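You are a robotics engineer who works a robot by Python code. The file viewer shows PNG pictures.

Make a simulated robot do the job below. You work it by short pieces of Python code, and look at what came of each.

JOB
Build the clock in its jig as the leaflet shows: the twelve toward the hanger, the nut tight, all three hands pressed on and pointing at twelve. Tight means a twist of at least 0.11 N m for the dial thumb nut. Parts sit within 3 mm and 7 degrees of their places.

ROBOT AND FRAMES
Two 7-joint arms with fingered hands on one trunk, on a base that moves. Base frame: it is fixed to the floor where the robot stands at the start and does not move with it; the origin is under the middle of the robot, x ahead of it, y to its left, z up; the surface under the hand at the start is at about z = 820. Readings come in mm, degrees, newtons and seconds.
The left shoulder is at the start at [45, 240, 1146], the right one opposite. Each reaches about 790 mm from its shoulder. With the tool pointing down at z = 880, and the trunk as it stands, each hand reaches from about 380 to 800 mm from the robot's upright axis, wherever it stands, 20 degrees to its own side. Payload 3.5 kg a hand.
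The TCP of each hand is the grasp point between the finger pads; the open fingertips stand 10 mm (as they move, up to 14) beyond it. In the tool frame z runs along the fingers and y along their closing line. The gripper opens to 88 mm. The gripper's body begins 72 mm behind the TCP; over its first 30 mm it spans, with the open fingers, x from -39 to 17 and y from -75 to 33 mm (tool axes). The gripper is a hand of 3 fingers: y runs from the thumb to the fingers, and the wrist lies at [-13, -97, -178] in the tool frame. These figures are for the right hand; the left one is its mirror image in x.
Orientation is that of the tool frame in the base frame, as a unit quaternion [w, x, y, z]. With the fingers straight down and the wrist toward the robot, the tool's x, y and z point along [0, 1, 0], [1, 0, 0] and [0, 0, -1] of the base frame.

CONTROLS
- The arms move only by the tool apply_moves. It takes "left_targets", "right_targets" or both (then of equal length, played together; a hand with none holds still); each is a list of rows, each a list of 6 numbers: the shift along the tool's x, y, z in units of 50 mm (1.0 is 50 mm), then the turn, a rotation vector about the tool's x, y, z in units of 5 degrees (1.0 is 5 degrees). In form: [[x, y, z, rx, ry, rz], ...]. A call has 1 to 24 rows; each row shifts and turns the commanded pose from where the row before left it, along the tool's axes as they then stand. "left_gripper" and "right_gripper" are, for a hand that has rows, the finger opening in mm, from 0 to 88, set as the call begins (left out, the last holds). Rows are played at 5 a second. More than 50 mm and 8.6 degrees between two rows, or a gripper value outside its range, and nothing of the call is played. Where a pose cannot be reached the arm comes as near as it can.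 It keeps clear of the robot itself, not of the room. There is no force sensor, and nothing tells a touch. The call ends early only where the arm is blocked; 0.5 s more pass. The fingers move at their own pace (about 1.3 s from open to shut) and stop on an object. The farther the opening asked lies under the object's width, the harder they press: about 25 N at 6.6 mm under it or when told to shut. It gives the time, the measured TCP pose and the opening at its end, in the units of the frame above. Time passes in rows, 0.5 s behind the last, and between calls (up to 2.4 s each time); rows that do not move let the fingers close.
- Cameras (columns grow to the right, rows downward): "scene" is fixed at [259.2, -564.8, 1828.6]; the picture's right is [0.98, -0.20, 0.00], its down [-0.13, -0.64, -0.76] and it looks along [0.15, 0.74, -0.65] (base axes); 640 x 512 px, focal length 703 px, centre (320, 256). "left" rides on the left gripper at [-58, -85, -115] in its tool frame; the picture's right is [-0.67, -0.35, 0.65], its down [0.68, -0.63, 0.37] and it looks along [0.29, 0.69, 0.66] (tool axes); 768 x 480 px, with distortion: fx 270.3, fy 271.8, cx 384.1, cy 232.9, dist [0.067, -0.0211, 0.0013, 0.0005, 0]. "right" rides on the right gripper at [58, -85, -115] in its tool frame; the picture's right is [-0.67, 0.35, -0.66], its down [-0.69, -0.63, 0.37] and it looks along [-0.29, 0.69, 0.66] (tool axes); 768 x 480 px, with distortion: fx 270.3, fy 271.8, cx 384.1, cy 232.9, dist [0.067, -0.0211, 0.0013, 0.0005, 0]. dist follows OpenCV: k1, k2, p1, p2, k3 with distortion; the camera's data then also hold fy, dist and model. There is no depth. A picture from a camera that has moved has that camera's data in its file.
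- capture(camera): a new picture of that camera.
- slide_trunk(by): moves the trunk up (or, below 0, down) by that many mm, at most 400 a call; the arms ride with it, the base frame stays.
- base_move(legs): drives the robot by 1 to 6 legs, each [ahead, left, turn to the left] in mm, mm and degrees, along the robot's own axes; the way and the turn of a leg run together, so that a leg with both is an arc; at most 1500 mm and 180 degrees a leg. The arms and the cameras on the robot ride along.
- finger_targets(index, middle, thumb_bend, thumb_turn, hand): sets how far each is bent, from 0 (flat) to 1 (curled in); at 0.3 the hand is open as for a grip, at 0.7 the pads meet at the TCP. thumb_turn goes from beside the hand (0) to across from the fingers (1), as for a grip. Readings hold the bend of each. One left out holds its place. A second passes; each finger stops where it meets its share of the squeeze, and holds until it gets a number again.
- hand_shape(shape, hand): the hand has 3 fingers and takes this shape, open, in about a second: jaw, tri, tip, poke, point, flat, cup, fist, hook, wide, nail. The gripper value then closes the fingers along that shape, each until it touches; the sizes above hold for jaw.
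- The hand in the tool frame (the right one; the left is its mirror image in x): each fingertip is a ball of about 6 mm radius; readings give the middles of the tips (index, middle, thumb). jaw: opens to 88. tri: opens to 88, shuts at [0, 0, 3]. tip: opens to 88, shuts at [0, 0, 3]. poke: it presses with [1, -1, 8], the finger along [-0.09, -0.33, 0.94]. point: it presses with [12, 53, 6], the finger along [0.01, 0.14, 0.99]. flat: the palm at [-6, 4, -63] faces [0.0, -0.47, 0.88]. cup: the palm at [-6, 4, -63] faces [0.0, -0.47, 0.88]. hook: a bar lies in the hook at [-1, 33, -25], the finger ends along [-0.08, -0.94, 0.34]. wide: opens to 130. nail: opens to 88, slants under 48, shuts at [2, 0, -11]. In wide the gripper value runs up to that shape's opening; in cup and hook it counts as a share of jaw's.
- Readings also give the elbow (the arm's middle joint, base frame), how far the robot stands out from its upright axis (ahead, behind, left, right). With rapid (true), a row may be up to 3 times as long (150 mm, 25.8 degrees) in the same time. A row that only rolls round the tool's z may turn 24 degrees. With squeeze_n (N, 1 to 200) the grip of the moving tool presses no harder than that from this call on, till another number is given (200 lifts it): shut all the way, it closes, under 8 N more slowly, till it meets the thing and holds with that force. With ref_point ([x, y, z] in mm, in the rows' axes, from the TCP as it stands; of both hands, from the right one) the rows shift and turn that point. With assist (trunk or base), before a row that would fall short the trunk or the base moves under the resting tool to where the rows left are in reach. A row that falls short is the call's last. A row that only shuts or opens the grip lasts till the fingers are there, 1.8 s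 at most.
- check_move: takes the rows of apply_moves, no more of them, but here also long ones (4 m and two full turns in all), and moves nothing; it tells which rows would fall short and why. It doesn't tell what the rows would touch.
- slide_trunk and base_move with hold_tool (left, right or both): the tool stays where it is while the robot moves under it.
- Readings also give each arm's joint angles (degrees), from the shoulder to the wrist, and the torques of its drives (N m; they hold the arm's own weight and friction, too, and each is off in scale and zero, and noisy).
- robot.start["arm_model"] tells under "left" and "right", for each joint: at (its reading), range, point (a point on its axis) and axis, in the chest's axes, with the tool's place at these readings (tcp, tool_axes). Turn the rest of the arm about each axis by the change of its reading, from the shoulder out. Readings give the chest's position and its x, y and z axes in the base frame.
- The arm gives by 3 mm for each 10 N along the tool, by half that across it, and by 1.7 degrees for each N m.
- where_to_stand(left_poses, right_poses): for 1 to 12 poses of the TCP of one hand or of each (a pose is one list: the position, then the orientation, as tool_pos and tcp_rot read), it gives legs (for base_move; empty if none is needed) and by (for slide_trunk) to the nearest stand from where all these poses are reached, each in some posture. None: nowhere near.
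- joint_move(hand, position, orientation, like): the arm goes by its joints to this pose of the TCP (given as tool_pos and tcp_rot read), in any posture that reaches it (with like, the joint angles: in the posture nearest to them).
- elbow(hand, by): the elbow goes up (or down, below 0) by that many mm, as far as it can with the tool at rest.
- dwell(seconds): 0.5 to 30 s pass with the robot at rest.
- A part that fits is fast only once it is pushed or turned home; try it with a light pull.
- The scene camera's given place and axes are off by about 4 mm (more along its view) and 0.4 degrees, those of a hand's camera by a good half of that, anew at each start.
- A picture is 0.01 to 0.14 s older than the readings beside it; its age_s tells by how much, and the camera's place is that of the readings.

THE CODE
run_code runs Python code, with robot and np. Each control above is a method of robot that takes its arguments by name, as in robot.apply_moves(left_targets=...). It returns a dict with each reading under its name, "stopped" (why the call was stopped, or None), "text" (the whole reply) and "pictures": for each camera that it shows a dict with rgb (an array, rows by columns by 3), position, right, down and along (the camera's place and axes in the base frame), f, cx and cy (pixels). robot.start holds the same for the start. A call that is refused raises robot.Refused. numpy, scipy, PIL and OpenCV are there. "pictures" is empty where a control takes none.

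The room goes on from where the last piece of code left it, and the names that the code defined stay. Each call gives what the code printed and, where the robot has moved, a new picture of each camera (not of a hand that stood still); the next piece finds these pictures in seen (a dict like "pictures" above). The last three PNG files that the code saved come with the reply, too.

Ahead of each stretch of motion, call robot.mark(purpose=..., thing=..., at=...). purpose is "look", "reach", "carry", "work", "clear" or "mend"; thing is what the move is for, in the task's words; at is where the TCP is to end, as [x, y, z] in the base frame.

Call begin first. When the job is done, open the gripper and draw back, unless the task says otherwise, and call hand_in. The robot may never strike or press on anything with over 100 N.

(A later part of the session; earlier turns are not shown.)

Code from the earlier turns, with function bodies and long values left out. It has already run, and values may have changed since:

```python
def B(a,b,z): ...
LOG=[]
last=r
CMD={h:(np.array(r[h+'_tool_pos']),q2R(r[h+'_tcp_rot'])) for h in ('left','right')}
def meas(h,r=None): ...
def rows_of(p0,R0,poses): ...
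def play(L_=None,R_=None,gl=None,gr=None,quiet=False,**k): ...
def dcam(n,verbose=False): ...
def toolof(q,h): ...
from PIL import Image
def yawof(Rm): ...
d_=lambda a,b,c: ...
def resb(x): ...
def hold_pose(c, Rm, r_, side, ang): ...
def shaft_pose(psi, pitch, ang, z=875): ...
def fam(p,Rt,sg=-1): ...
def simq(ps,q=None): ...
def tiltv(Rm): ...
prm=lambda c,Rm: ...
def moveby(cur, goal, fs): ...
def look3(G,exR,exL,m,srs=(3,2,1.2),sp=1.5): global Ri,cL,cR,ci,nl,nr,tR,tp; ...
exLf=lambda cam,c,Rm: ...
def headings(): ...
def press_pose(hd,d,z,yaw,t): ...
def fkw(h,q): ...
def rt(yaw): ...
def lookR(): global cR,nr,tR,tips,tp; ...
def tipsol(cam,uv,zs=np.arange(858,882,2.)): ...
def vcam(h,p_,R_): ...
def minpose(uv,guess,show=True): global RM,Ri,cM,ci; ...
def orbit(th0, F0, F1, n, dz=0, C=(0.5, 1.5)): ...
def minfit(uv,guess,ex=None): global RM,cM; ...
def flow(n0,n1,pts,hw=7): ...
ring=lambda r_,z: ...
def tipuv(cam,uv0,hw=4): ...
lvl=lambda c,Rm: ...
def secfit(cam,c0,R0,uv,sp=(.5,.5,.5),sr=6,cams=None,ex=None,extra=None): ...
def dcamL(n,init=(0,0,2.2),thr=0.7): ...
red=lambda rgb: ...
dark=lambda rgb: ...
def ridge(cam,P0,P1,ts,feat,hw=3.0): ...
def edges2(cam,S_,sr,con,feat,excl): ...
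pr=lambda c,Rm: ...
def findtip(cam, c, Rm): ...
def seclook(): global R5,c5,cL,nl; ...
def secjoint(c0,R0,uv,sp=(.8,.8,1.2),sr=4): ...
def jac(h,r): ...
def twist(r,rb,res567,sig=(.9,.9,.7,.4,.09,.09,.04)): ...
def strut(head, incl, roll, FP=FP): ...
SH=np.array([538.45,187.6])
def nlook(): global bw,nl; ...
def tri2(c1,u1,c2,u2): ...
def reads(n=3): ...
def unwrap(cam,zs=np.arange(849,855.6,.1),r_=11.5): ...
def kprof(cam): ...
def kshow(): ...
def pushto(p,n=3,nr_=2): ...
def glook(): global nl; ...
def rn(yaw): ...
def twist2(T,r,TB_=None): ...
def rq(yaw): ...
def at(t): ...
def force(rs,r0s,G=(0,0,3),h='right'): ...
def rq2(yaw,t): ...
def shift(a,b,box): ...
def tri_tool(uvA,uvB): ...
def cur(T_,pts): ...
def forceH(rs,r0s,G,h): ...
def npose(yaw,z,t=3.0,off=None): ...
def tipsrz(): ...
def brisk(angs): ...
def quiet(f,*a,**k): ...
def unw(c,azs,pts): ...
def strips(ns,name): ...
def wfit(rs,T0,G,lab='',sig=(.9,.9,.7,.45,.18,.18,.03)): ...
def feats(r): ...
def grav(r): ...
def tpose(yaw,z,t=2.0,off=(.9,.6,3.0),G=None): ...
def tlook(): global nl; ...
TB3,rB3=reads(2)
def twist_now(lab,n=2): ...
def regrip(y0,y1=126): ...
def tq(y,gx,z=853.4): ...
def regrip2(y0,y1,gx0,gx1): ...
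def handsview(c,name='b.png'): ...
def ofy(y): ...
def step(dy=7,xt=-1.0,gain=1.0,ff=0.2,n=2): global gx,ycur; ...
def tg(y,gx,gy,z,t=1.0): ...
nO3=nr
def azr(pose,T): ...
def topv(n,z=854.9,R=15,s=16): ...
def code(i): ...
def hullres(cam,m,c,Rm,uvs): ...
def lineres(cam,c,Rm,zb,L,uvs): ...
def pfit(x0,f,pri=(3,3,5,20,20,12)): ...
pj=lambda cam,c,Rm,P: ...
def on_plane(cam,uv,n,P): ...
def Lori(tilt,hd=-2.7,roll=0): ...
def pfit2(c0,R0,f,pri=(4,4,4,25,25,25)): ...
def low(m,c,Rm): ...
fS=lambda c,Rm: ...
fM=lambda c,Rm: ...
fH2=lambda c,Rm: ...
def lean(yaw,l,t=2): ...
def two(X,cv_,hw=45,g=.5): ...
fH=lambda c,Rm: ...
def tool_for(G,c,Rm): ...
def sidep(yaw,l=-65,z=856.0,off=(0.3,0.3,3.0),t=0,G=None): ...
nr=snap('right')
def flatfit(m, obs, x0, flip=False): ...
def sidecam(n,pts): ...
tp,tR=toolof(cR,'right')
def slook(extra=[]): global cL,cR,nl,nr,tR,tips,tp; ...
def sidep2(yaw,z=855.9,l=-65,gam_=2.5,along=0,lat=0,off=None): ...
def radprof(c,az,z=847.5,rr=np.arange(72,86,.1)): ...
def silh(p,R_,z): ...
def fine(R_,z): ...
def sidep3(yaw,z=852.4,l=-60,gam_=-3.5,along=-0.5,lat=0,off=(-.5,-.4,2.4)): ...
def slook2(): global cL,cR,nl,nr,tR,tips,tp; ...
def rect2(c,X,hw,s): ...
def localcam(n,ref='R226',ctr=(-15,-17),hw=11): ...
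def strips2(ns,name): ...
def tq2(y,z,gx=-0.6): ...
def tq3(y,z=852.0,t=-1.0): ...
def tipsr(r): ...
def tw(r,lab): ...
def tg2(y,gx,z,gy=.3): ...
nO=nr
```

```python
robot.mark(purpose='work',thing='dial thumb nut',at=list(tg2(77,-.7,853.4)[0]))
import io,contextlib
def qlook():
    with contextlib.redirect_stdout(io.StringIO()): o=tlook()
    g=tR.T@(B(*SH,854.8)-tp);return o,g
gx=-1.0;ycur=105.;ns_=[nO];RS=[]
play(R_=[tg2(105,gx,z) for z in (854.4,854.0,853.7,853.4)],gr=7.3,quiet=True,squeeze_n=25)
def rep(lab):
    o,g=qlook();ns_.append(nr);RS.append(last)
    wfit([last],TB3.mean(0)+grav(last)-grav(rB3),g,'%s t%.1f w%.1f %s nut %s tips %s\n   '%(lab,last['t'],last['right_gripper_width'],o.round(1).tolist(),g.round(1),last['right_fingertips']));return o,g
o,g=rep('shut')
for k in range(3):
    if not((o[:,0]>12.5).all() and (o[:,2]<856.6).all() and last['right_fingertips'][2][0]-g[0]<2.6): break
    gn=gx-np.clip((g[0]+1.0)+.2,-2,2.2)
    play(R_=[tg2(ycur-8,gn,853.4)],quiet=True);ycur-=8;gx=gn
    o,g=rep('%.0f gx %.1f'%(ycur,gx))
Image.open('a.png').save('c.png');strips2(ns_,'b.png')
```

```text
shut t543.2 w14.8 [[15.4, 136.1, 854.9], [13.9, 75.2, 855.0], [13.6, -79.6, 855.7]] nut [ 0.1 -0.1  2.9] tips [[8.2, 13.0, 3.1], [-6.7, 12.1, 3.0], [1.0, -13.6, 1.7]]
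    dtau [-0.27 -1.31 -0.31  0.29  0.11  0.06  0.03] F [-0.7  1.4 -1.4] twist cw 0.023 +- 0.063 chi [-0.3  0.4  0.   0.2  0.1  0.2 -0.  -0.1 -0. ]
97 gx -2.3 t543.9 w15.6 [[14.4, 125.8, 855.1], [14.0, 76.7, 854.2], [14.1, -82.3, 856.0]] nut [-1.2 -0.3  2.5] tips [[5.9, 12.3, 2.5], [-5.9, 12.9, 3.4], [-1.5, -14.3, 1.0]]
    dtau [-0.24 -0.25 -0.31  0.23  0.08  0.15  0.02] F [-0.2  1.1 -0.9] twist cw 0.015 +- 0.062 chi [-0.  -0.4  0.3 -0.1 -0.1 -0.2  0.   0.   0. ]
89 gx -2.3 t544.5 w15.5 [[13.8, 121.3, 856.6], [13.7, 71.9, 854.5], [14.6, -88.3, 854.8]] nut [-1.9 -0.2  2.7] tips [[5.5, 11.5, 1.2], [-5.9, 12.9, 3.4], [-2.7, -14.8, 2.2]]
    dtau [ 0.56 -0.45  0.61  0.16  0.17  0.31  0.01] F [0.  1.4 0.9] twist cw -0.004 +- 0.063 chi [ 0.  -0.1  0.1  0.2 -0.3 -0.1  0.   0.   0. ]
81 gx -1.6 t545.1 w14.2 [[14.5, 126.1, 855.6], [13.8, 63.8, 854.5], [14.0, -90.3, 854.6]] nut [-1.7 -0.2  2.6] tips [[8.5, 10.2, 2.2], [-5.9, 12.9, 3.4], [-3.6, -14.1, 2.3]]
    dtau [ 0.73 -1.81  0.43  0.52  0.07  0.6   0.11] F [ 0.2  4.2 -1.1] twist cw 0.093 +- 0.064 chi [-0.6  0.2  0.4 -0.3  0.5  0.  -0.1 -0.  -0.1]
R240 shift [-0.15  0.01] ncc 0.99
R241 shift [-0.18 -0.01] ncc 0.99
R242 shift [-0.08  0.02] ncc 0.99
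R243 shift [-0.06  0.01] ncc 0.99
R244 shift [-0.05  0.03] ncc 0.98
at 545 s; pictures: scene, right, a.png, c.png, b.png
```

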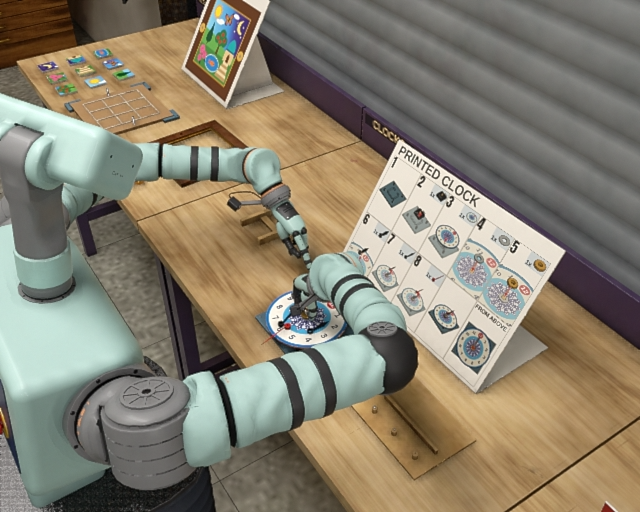

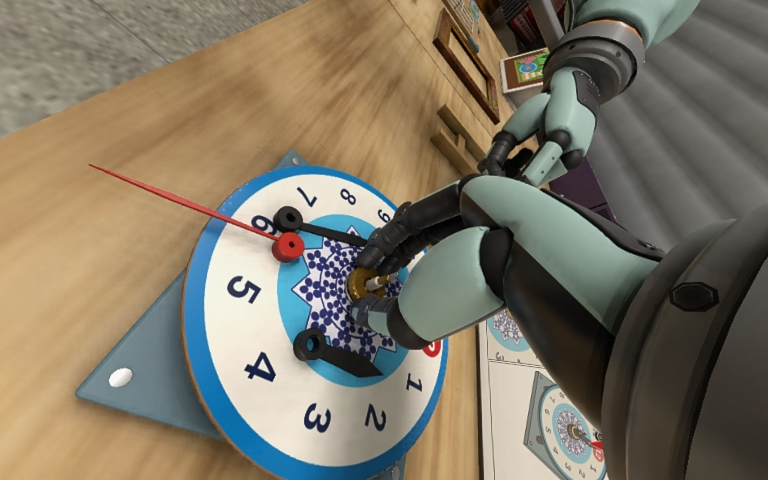

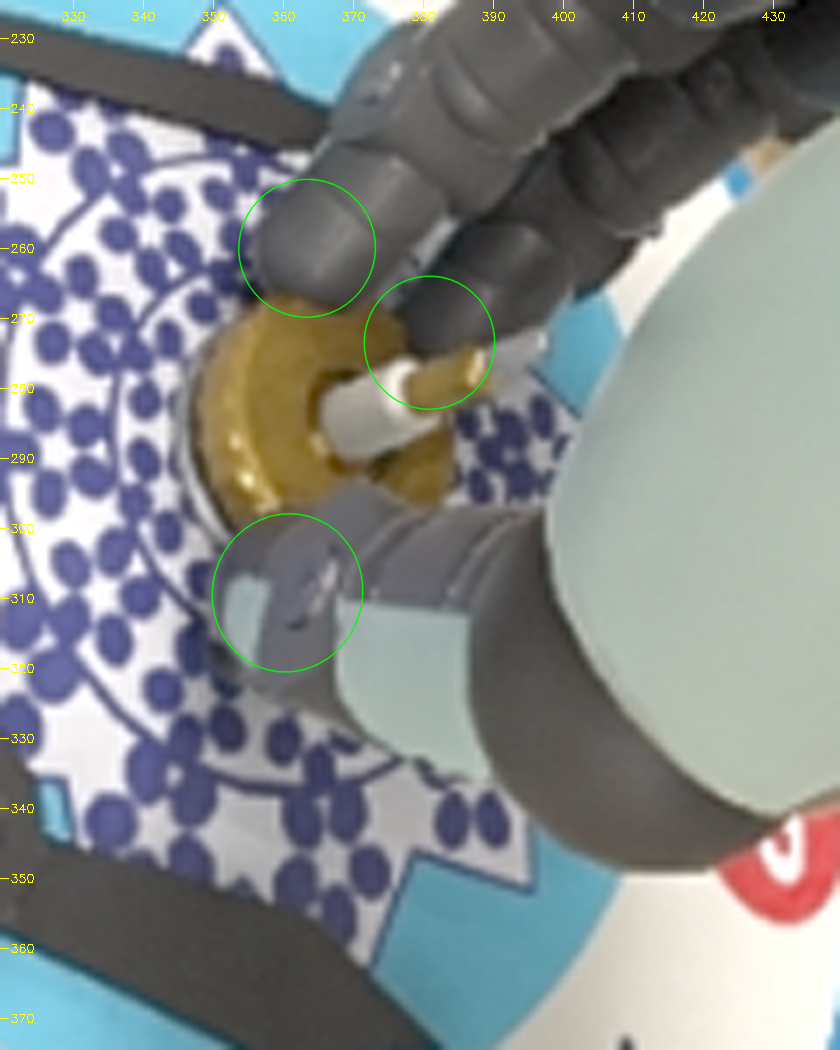

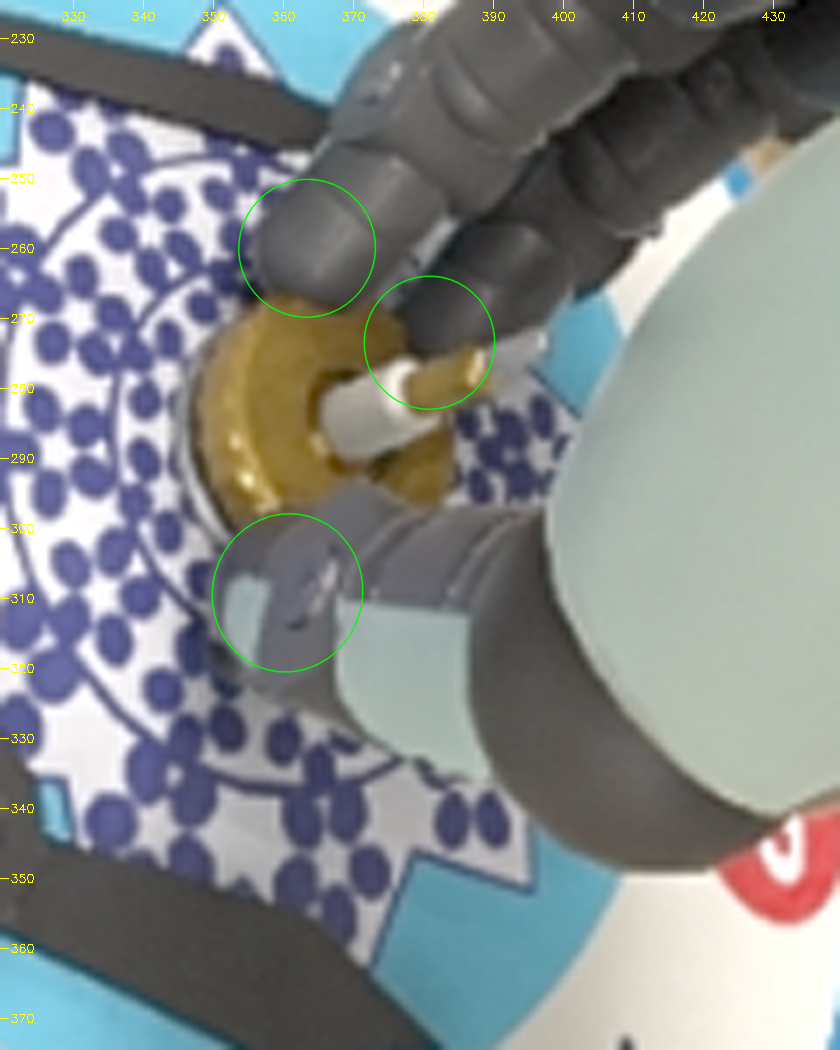

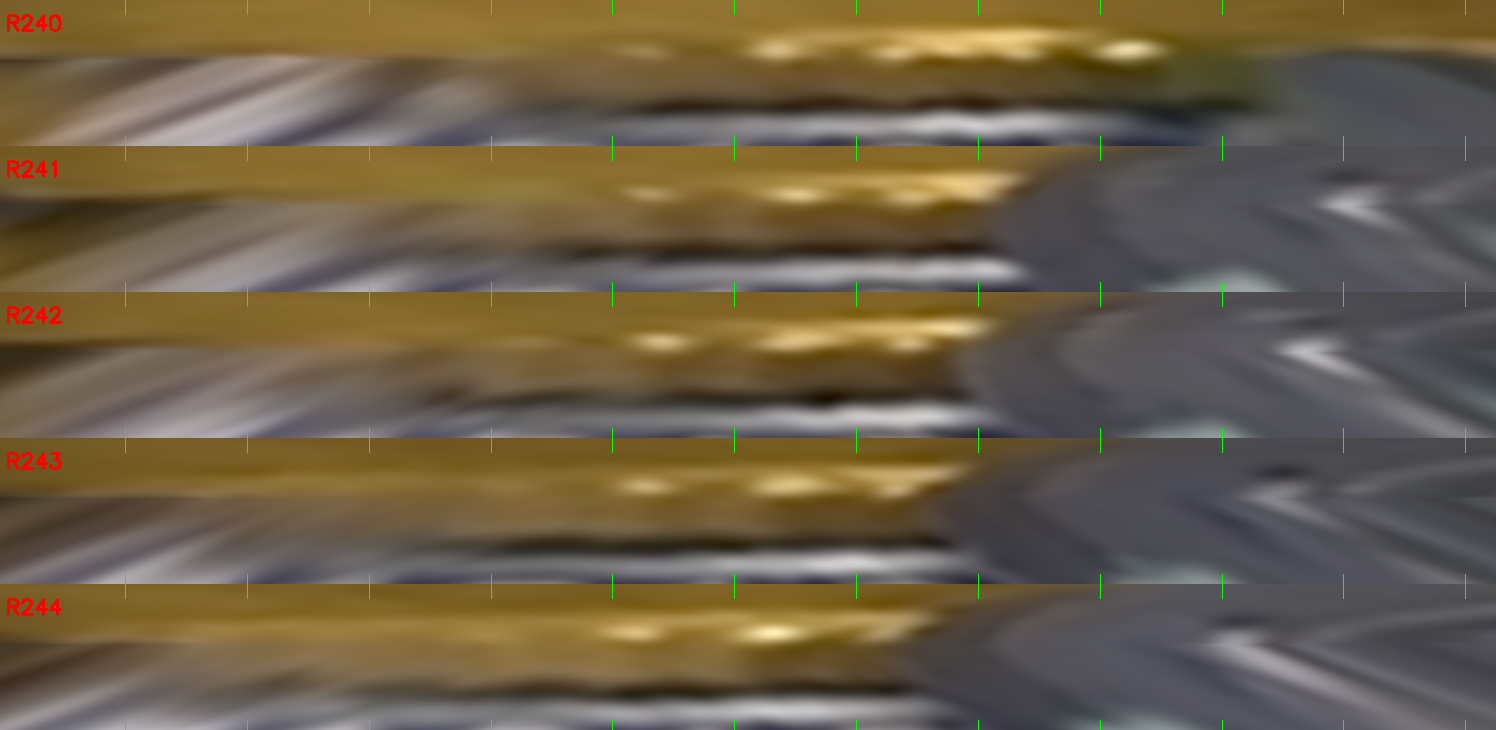

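```python
print(nO3)
names=['R%d'%i for i in range(190,200)]
for n in names:
    c=quiet(dcam,n);t_,R_=toolof(c,'right');print(n,'yaw %.0f'%yawof(R_),(R_.T@(B(*SH,854.8)-t_)).round(1),'dial twelve',end=' ');_=dcam(n)
strips2(names,'b.png')
for n in ns_: _=dcam(n)
```

```text
R199
R190 yaw 129 [-4.   0.3 11.4] dial twelve R190 dial seen at [538.6  187.03 848.89] twelve 0.77 tilt [0.26 0.74] n 10 rms 0.18
R191 yaw 127 [-1.   0.3  2.9] dial twelve R191 dial seen at [538.92 185.76 848.72] twelve 0.64 tilt [0.32 0.75] n 10 rms 0.18
R192 yaw 127 [-0.1  0.2  2.4] dial twelve R192 dial seen at [538.94 188.   848.9 ] twelve 0.83 tilt [0.19 0.64] n 10 rms 0.18
R193 yaw 120 [-1.3  0.3  2.6] dial twelve R193 dial seen at [539.77 186.15 848.28] twelve 0.65 tilt [0.41 0.31] n 11 rms 0.49
R194 yaw 114 [-1.4  0.6  2.5] dial twelve R194 dial seen at [538.46 187.18 848.29] twelve 0.39 tilt [0.44 0.5 ] n 13 rms 0.20
R195 yaw 107 [-1.2  0.4  2.4] dial twelve R195 dial seen at [539.37 187.33 847.53] twelve 0.24 tilt [0.3  0.18] n 12 rms 0.19
R196 yaw 101 [-1.1  0.3  2.5] dial twelve R196 dial seen at [538.22 185.83 849.61] twelve -0.07 tilt [0.21 0.45] n 13 rms 0.19
R197 yaw 93 [-1.3  0.5  2.5] dial twelve R197 dial seen at [539.19 185.68 849.49] twelve -0.09 tilt [0.22 0.72] n 14 rms 0.19
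R198 yaw 85 [-4.7 -5.1  2.3] dial twelve R198 dial seen at [539.91 184.04 849.22] twelve 0.45 tilt [0.49 0.42] n 16 rms 0.15
R199 yaw 92 [-12.1  -4.5  13.8] dial twelve R199 dial seen at [538.87 185.55 848.47] twelve 0.49 tilt [0.2  0.82] n 13 rms 0.14
R190 shift [0.02 0.  ] ncc 0.85
R191 shift [0.01 0.  ] ncc 0.82
R192 shift [ 0.03 -0.01] ncc 0.78
R193 shift [-0.04  0.02] ncc 0.94
R194 shift [-0.06  0.02] ncc 0.99
R195 shift [-0.09  0.01] ncc 0.99
R196 shift [-0.09  0.03] ncc 0.99
R197 shift [-0.05  0.01] ncc 0.99
R198 shift [-0.03  0.02] ncc 0.95
R199 shift [-0.04  0.02] ncc 0.94
R240 dial seen at [537.13 186.66 847.5 ] twelve 1.01 tilt [0.23 0.15] n 10 rms 0.25
R241 dial seen at [537.14 186.5  847.61] twelve 1.24 tilt [0.22 0.08] n 9 rms 0.21
R242 dial seen at [538.73 186.3  848.73] twelve 0.99 tilt [0.18 0.32] n 11 rms 0.21
R243 dial seen at [538.13 185.18 848.91] twelve 0.67 tilt [0.31 0.39] n 10 rms 0.17
R244 dial seen at [538.66 185.9  848.27] twelve -0.07 tilt [0.45 0.94] n 10 rms 0.17
at 545 s; pictures: b.png
```

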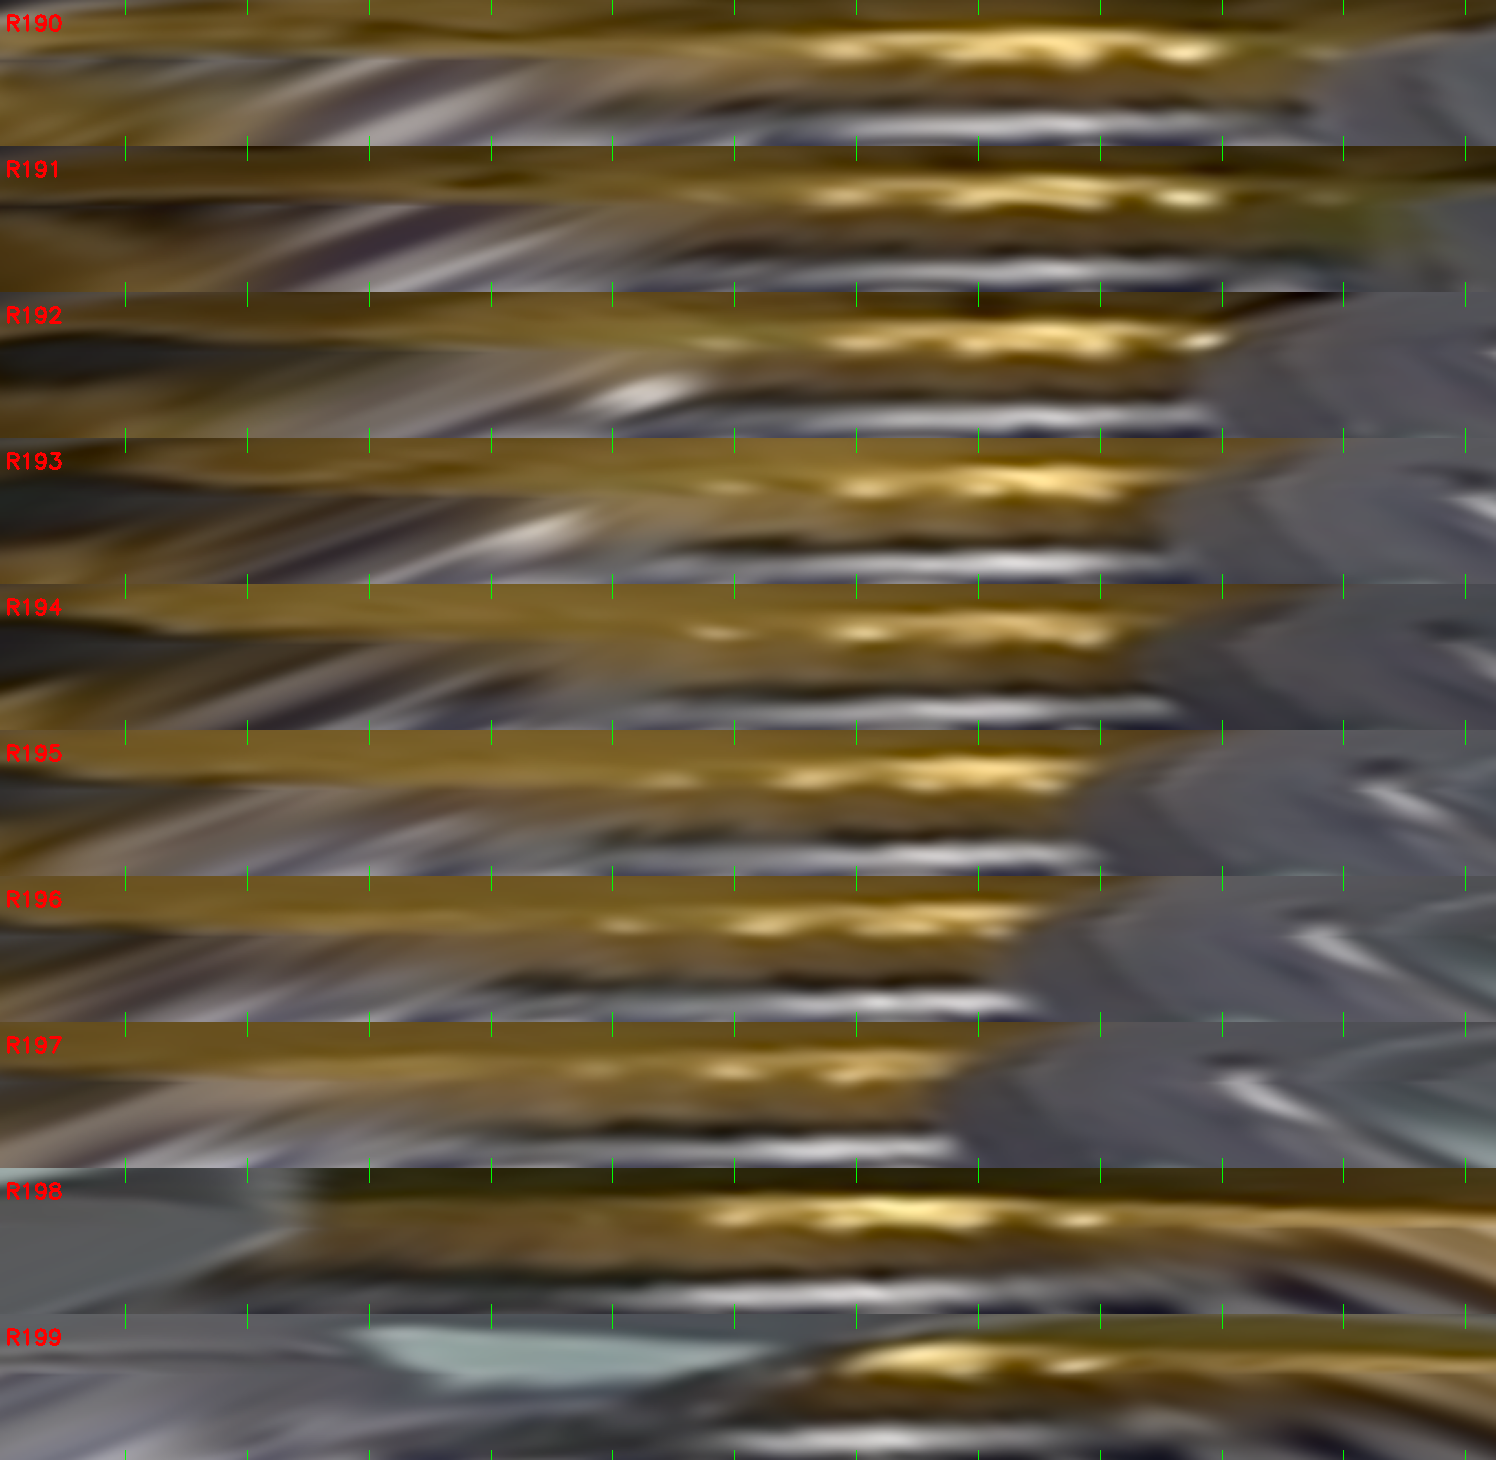

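```python
print(robot.check_move(right_targets=rows_of(*CMD['right'],[tg2(y,-1.6,853.4) for y in (73,65,57)]))['text'][:200])
robot.mark(purpose='work',thing='dial thumb nut',at=list(tg2(59,-1.2,853.4)[0]))
ns_=[nr]
for k in range(3):
    if not((o[:,0]>12.5).all() and (o[:,2]<857).all() and last['right_fingertips'][2][0]-g[0]<2.6): break
    gn=gx-np.clip((g[0]+1.2)*.8,-2,2.2);gy=.3
    play(R_=[tg2(ycur-7.5,gn,853.4,gy=0.8)],quiet=True);ycur-=7.5;gx=gn
    o,g=rep('%.0f gx %.1f'%(ycur,gx))
strips2(ns_,'b.png')
```

```text
every row is in reach
right fingertips at the last pose, as now bent (base frame): [[421.0, 389.0, 856.0], [435.0, 388.0, 855.0], [428.0, 362.0, 856.0]]
74 gx -1.2 t545.9 w14.2 [[15.2, 115.5, 855.7], [13.7, 51.6, 854.3], [14.5, -103.1, 855.4]] nut [-0.6  0.3  2.5] tips [[9.4, 11.7, 2.0], [-5.9, 12.9, 3.4], [-1.3, -14.2, 1.5]]
    dtau [ 0.08 -1.68  0.32  1.18  0.2   0.57  0.16] F [-1.5  3.4 -0.7] twist cw 0.077 +- 0.063 chi [-0.3 -0.3  0.4 -0.5  0.6 -0.2 -0.1  0.  -0.1]
66 gx -1.7 t546.5 w14.2 [[15.1, 108.6, 855.8], [13.5, 44.2, 854.3], [14.7, -111.3, 855.5]] nut [-0.8  0.4  2.6] tips [[9.4, 11.7, 2.0], [-5.9, 12.9, 3.4], [-1.3, -14.2, 1.5]]
    dtau [-0.27 -1.87  0.91  1.94  0.48  0.7   0.27] F [-4.   2.2  1.1] twist cw 0.144 +- 0.061 chi [ 0.2 -0.3  0.  -0.2  0.4 -0.1 -0.   0.  -0. ]
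58 gx -2.0 t547.2 w11.8 [[12.4, 103.1, 857.0], [13.8, 22.6, 857.4], [10.6, 155.5, 861.1]] nut [-1.2 -0.8  4. ] tips [[7.3, 8.2, 2.0], [-9.5, 10.3, 1.5], [9.3, -1.8, -2.2]]
    dtau [-2.18 -2.92 -1.59  1.94  0.72  0.59  0.29] F [-3.8  3.3 -5.2] twist cw 0.193 +- 0.059 chi [-0.4 -0.2  0.6  0.1 -0.1 -0.4  0.   0.   0.1]
R244 shift [-0.05  0.03] ncc 0.98
R245 shift [-0.09 -0.  ] ncc 0.89
R246 shift [-0.07 -0.01] ncc 0.81
R247 shift [-0.06 -0.03] ncc 0.86
at 547 s; pictures: scene, right, a.png, c.png, b.png
```

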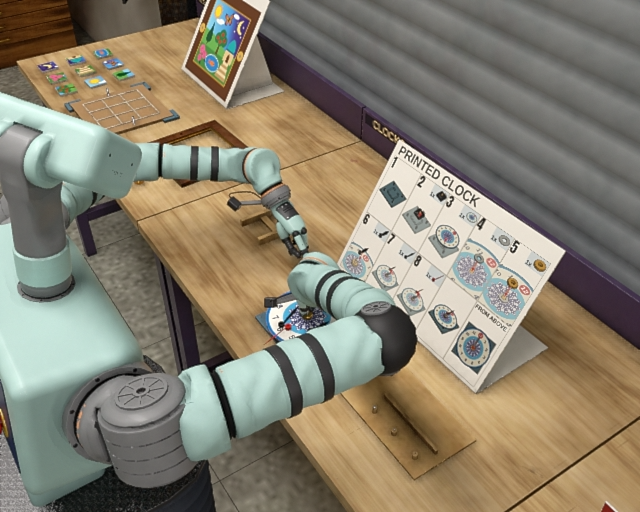

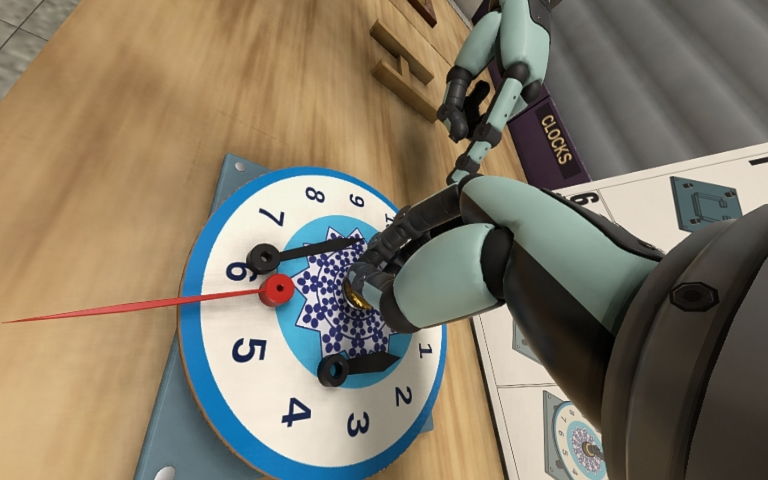

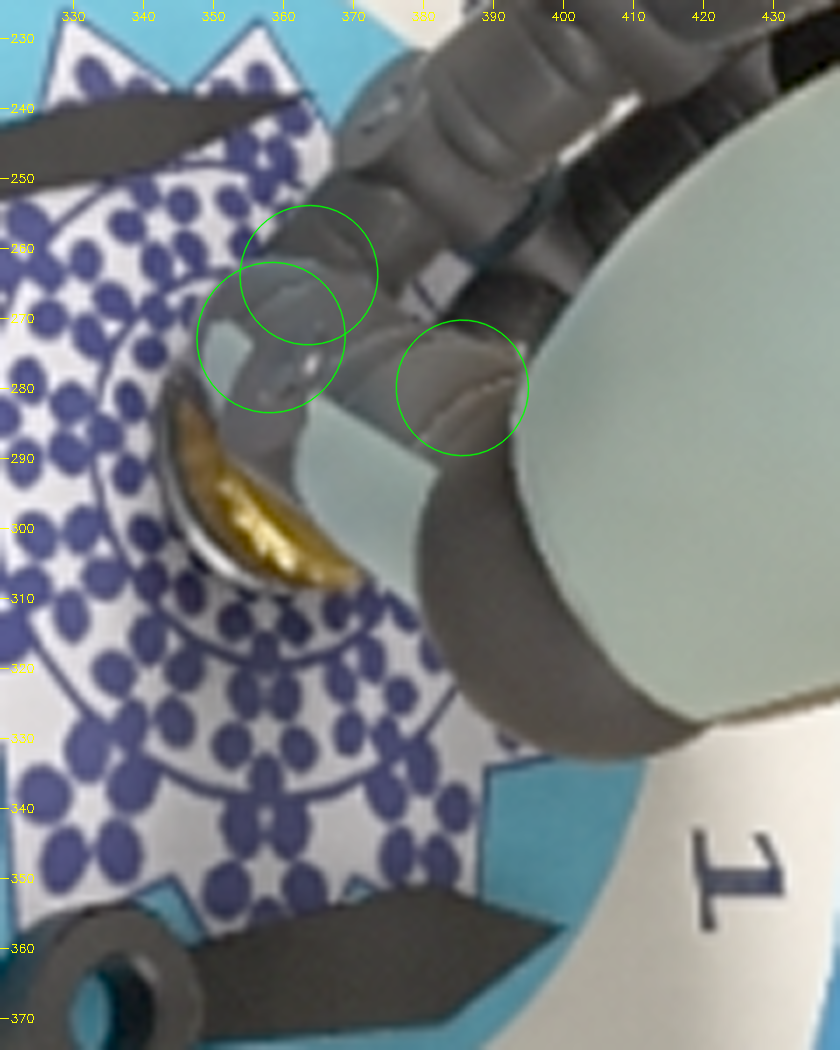

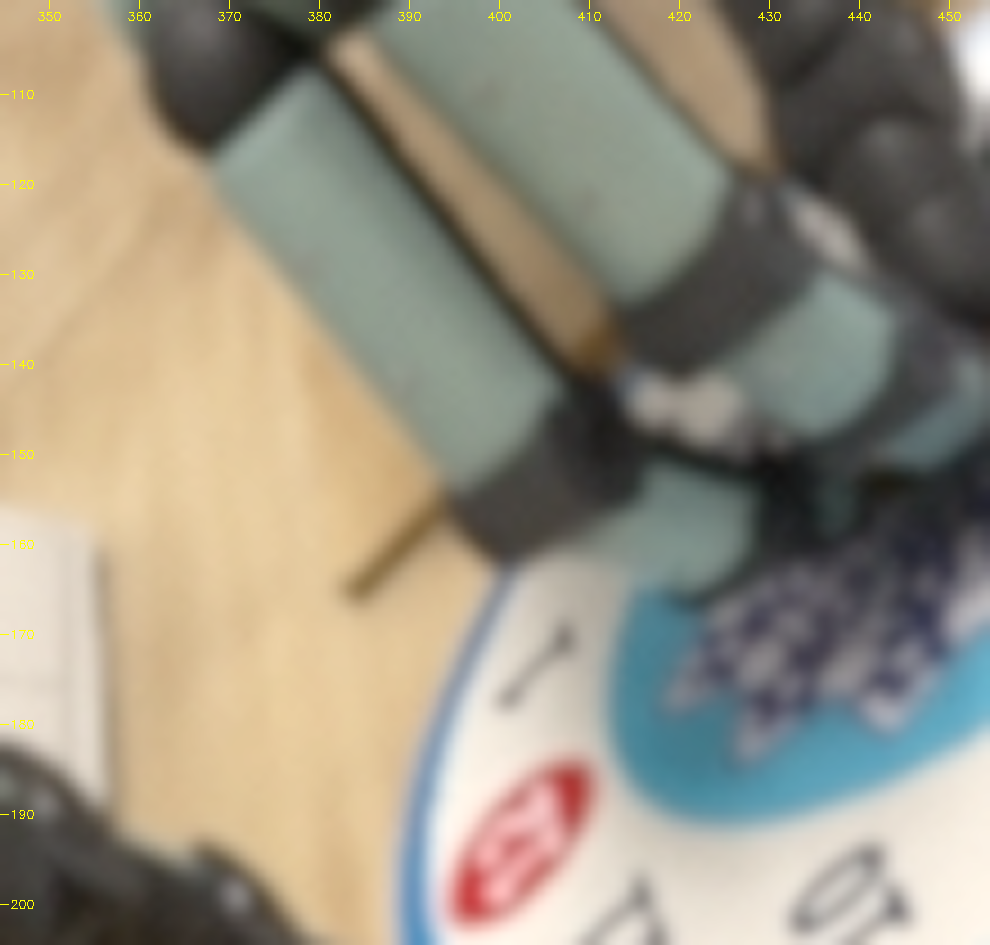

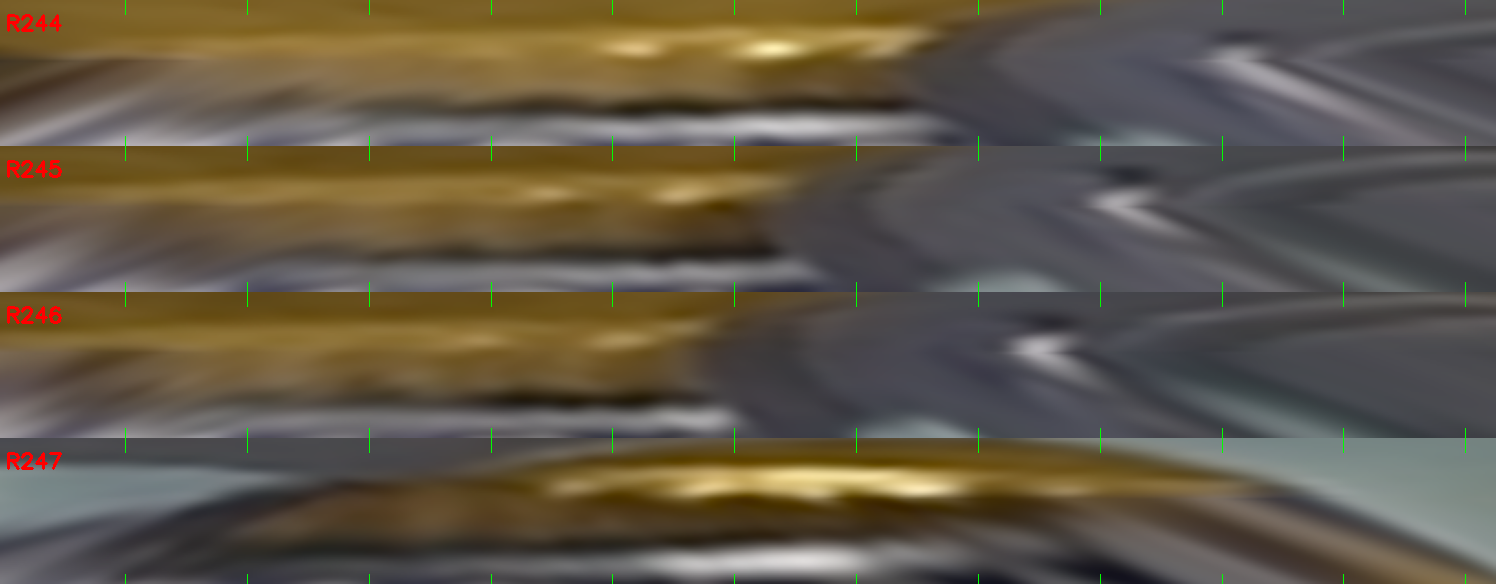

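```python
robot.mark(purpose='work',thing='dial thumb nut',at=list(tg2(120,-.7,855)[0]))
play(R_=[tg2(58.5,-4.5,855,gy=1.5),tg2(58.5,-4.5,858,gy=1.5),tg2(58.5,-2.5,861,gy=.8),tg2(60,-.7,862)],gr=28,quiet=True)
rFree58=last;tw(last,'free 60');print(last['right_fingertips'])
if last['right_fingertips'][2][1]<-16:
    play(R_=[tg2(y,-.7,z) for y,z in ((66,862),(74.5,862),(83,862),(91.5,861.5),(100,861),(108,860),(115,858.5),(119,856.5),(120,855.0))],quiet=True)
    o=tlook();tw(last,'open');g=tR.T@(B(*SH,854.8)-tp);nO=nr
    strips2(['R246','R247',nr],'b.png')
```

```text
free 60 w30.6 [[22.6, 82.0, 863.6], [22.5, 41.0, 863.4], [21.3, -124.0, 864.6]] dtau [-0.06 -1.08 -0.08  0.56  0.1   0.29  0.01] F [-0.7  1.7 -1. ] twist cw -0.044 +- 0.060 chi [-0.3 -0.   0.3 -0.   0.  -0.1 -0.   0.   0. ]
[[7.3, 19.8, 2.9], [-8.2, 20.1, 3.2], [0.4, -22.4, 1.2]]
R248 dial seen at [538.3  186.2  848.55] twelve 0.92 tilt [ 0.26 -0.07] n 7 rms 0.39
R248 PT [537.86 188.26 855.1 ] idx [521.79 201.93 855.61] thumb [548.04 169.75 855.73] shaft in tool [-0.14 -0.95  2.98] cmd-true [-0.33 -1.1   3.19] yaw 119.4 w 30.0 [[7.3, 19.8, 2.9], [-8.2, 20.1, 3.2], [0.2, -21.1, 1.9]]
idx r 22.0 az 139 z 855.6; mid r 22.4 az 98 z 855.4; thumb r 20.3 az -62 z 855.7; nut in tool [-0.19 -0.87  3.28]
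open w30.0 [[22.7, 140.0, 856.2], [23.0, 100.0, 855.9], [19.6, -62.0, 856.2]] dtau [-0.56  0.05 -0.2   0.04 -0.   -0.04 -0.02] F [-0.2  0.1 -0.7] twist cw -0.019 +- 0.063 chi [ 0.3 -0.2 -0.1  0.  -0.2 -0.1  0.   0.   0. ]
R246 shift [-0.07 -0.01] ncc 0.81
R247 shift [-0.06 -0.03] ncc 0.86
R248 shift [-0.13  0.01] ncc 0.95
at 551 s; pictures: scene, right, a.png, c.png, b.png
```

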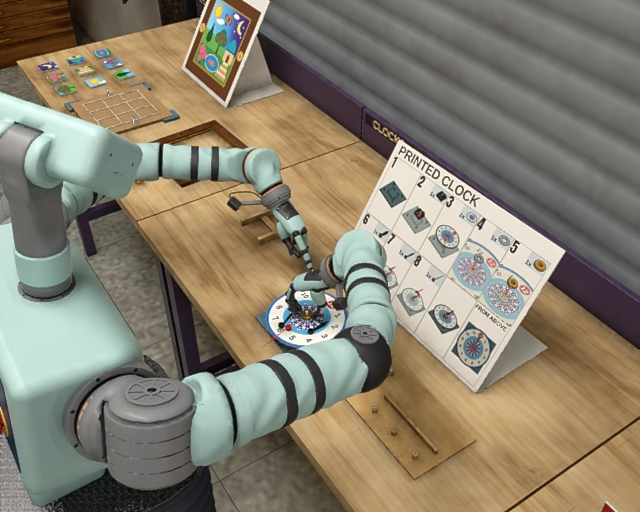

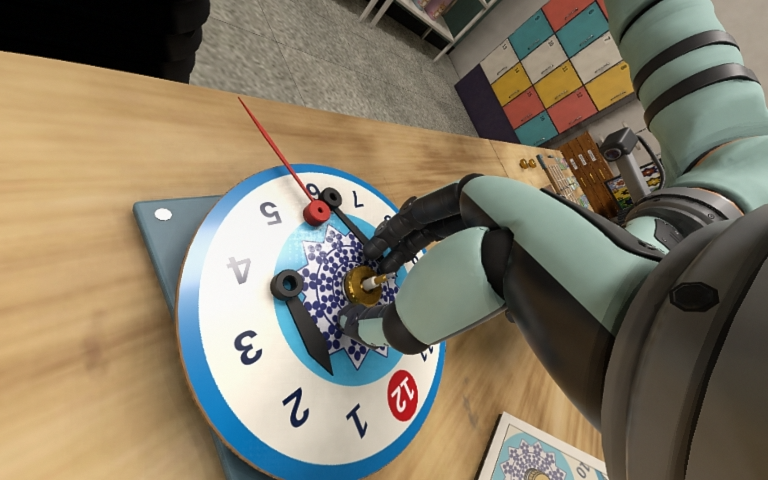

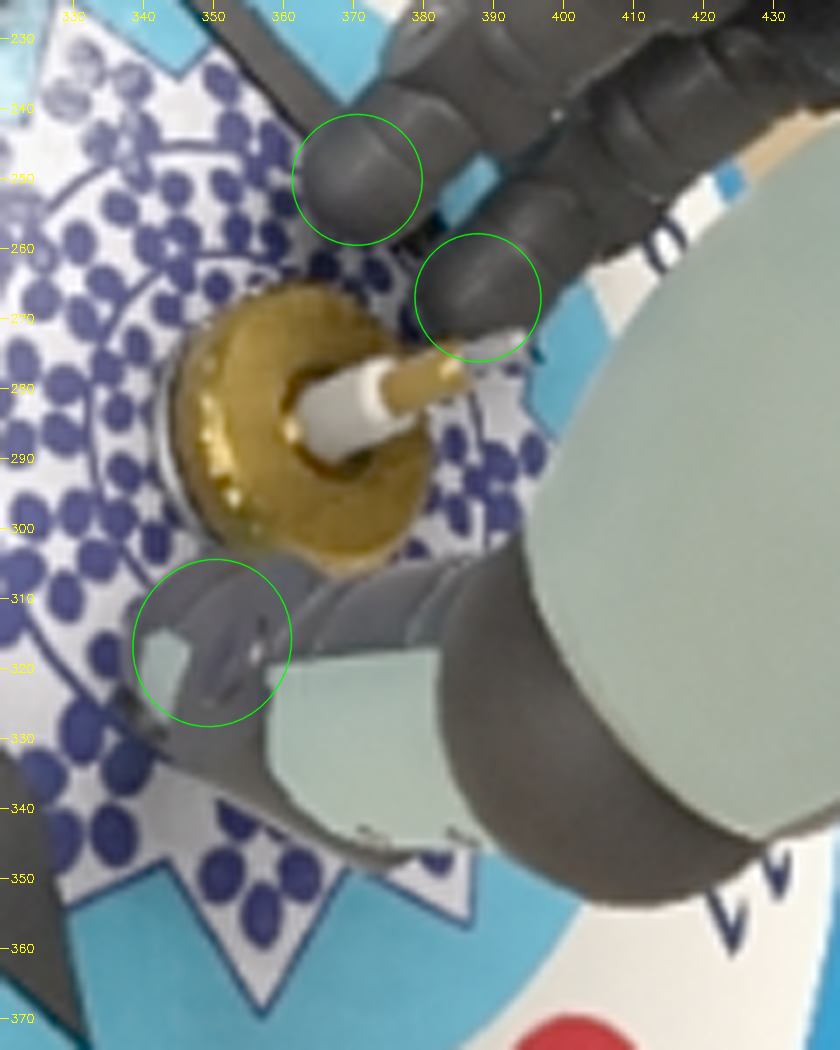

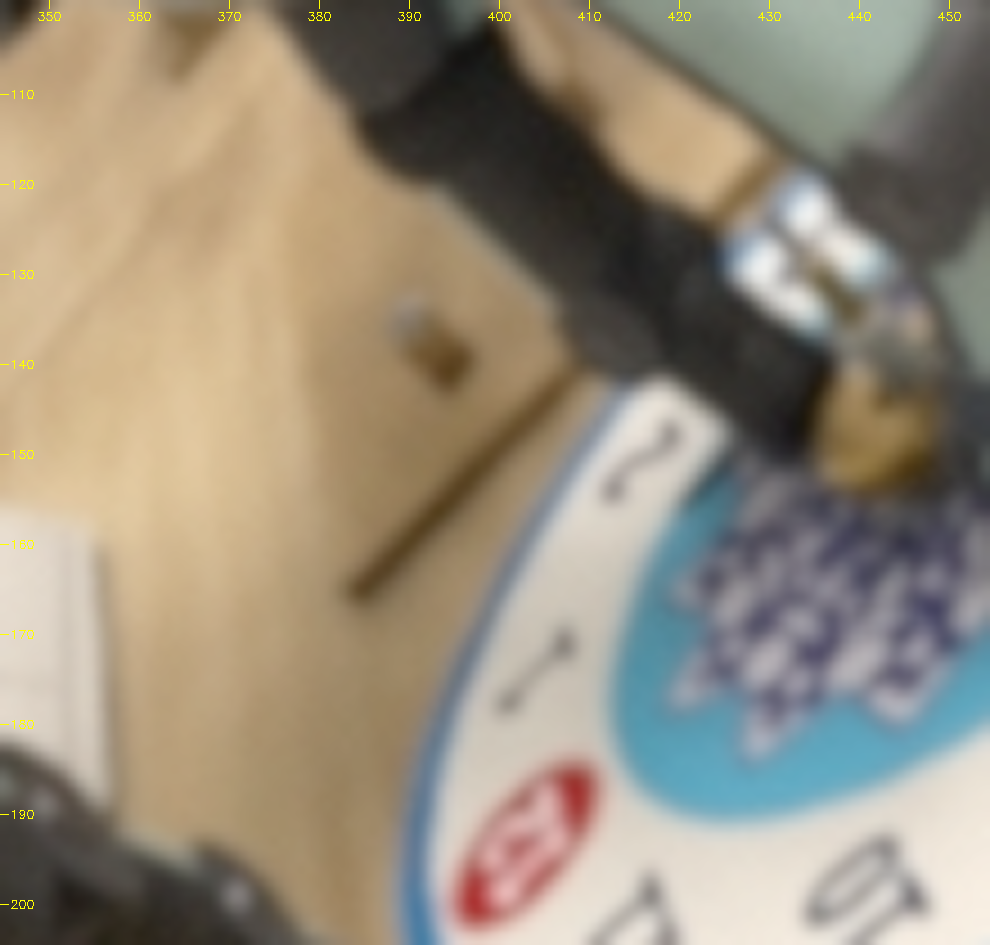

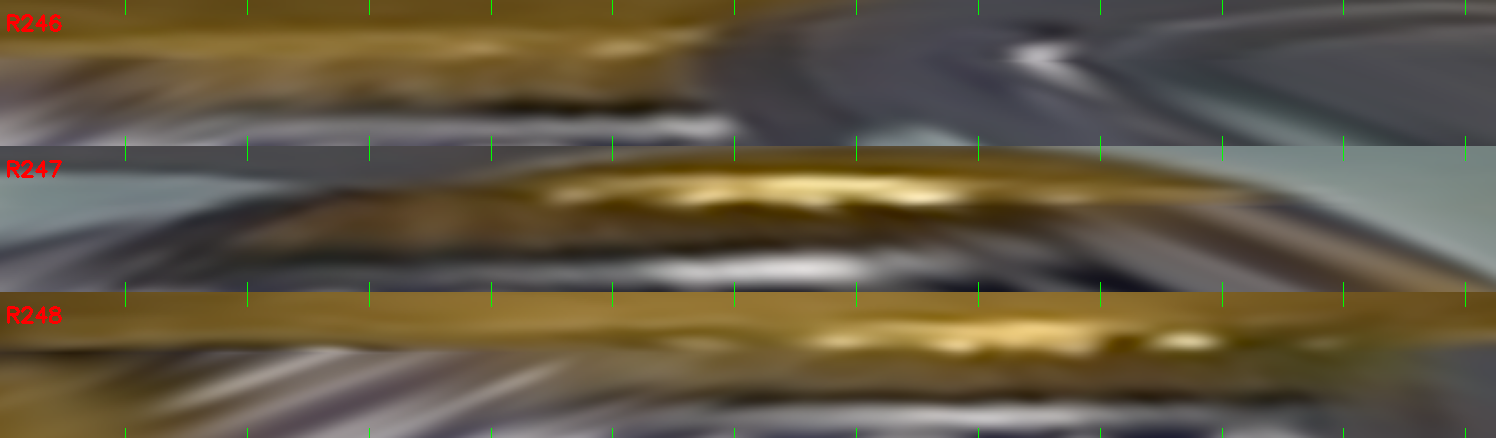

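```python
robot.mark(purpose='work',thing='dial thumb nut',at=list(tg2(82,-1,853.4)[0]))
gx=-1.3;gy=1.2;ycur=120.;ns_=[nO];RS=[]
play(R_=[tg2(120,gx,z,gy) for z in (854.4,854.0,853.7,853.4)],gr=7.3,quiet=True,squeeze_n=25)
o,g=rep('shut')
ok=lambda:(o[:,0]>12.5).all() and (o[:,2]<857).all()
for k,dy in enumerate((16,7.5,7.5,7.5)):
    rel=last['right_fingertips'][2][0]-g[0]
    if not ok() or (k>0 and rel>0.8): break
    gn=gx-np.clip((g[0]+0.9)*.8,-2,2.0);gy=np.clip(gy-(g[1]-.3)*.7,-1,2)
    n=2 if dy>8.5 else 1
    play(R_=[tg2(ycur-dy*(i+1)/n,gx+(gn-gx)*(i+1)/n,853.4,gy) for i in range(n)],quiet=True);ycur-=dy;gx=gn
    o,g=rep('%.0f gx %.1f'%(ycur,gx))
strips2(ns_,'b.png')
```

```text
shut t552.1 w17.0 [[15.4, 150.9, 854.5], [13.8, 92.7, 853.6], [15.2, -64.6, 854.4]] nut [-1.1  1.   2.3] tips [[6.9, 14.1, 2.9], [-7.3, 13.3, 3.8], [-0.1, -14.1, 2.4]]
    dtau [-0.02  0.04 -0.34  0.51  0.18  0.04  0.07] F [-1.1  0.1  0.2] twist cw 0.053 +- 0.063 chi [-0.2 -0.5  0.4 -0.4  0.  -0.2  0.   0.  -0. ]
104 gx -1.1 t553.0 w12.4 [[12.5, 146.2, 857.4], [10.4, 34.2, 861.3], [5.4, -40.6, 860.6]] nut [0.2 0.4 4.9] tips [[8.7, 9.7, 2.6], [-9.5, 4.3, -1.5], [-3.0, -3.8, -1.0]]
    dtau [-4.26 -1.67 -3.74  0.38 -0.55 -0.8  -0.05] F [ -1.8   0.3 -10. ] twist cw -0.036 +- 0.063 chi [-0.3  0.3 -0.2 -0.3  0.5  0.1 -0.1 -0.1 -0.1]
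R248 shift [-0.13  0.01] ncc 0.95
R249 shift [-0.17 -0.  ] ncc 0.95
R250 shift [-0.13  0.05] ncc 0.99
at 553 s; pictures: scene, right, a.png, c.png, b.png
```

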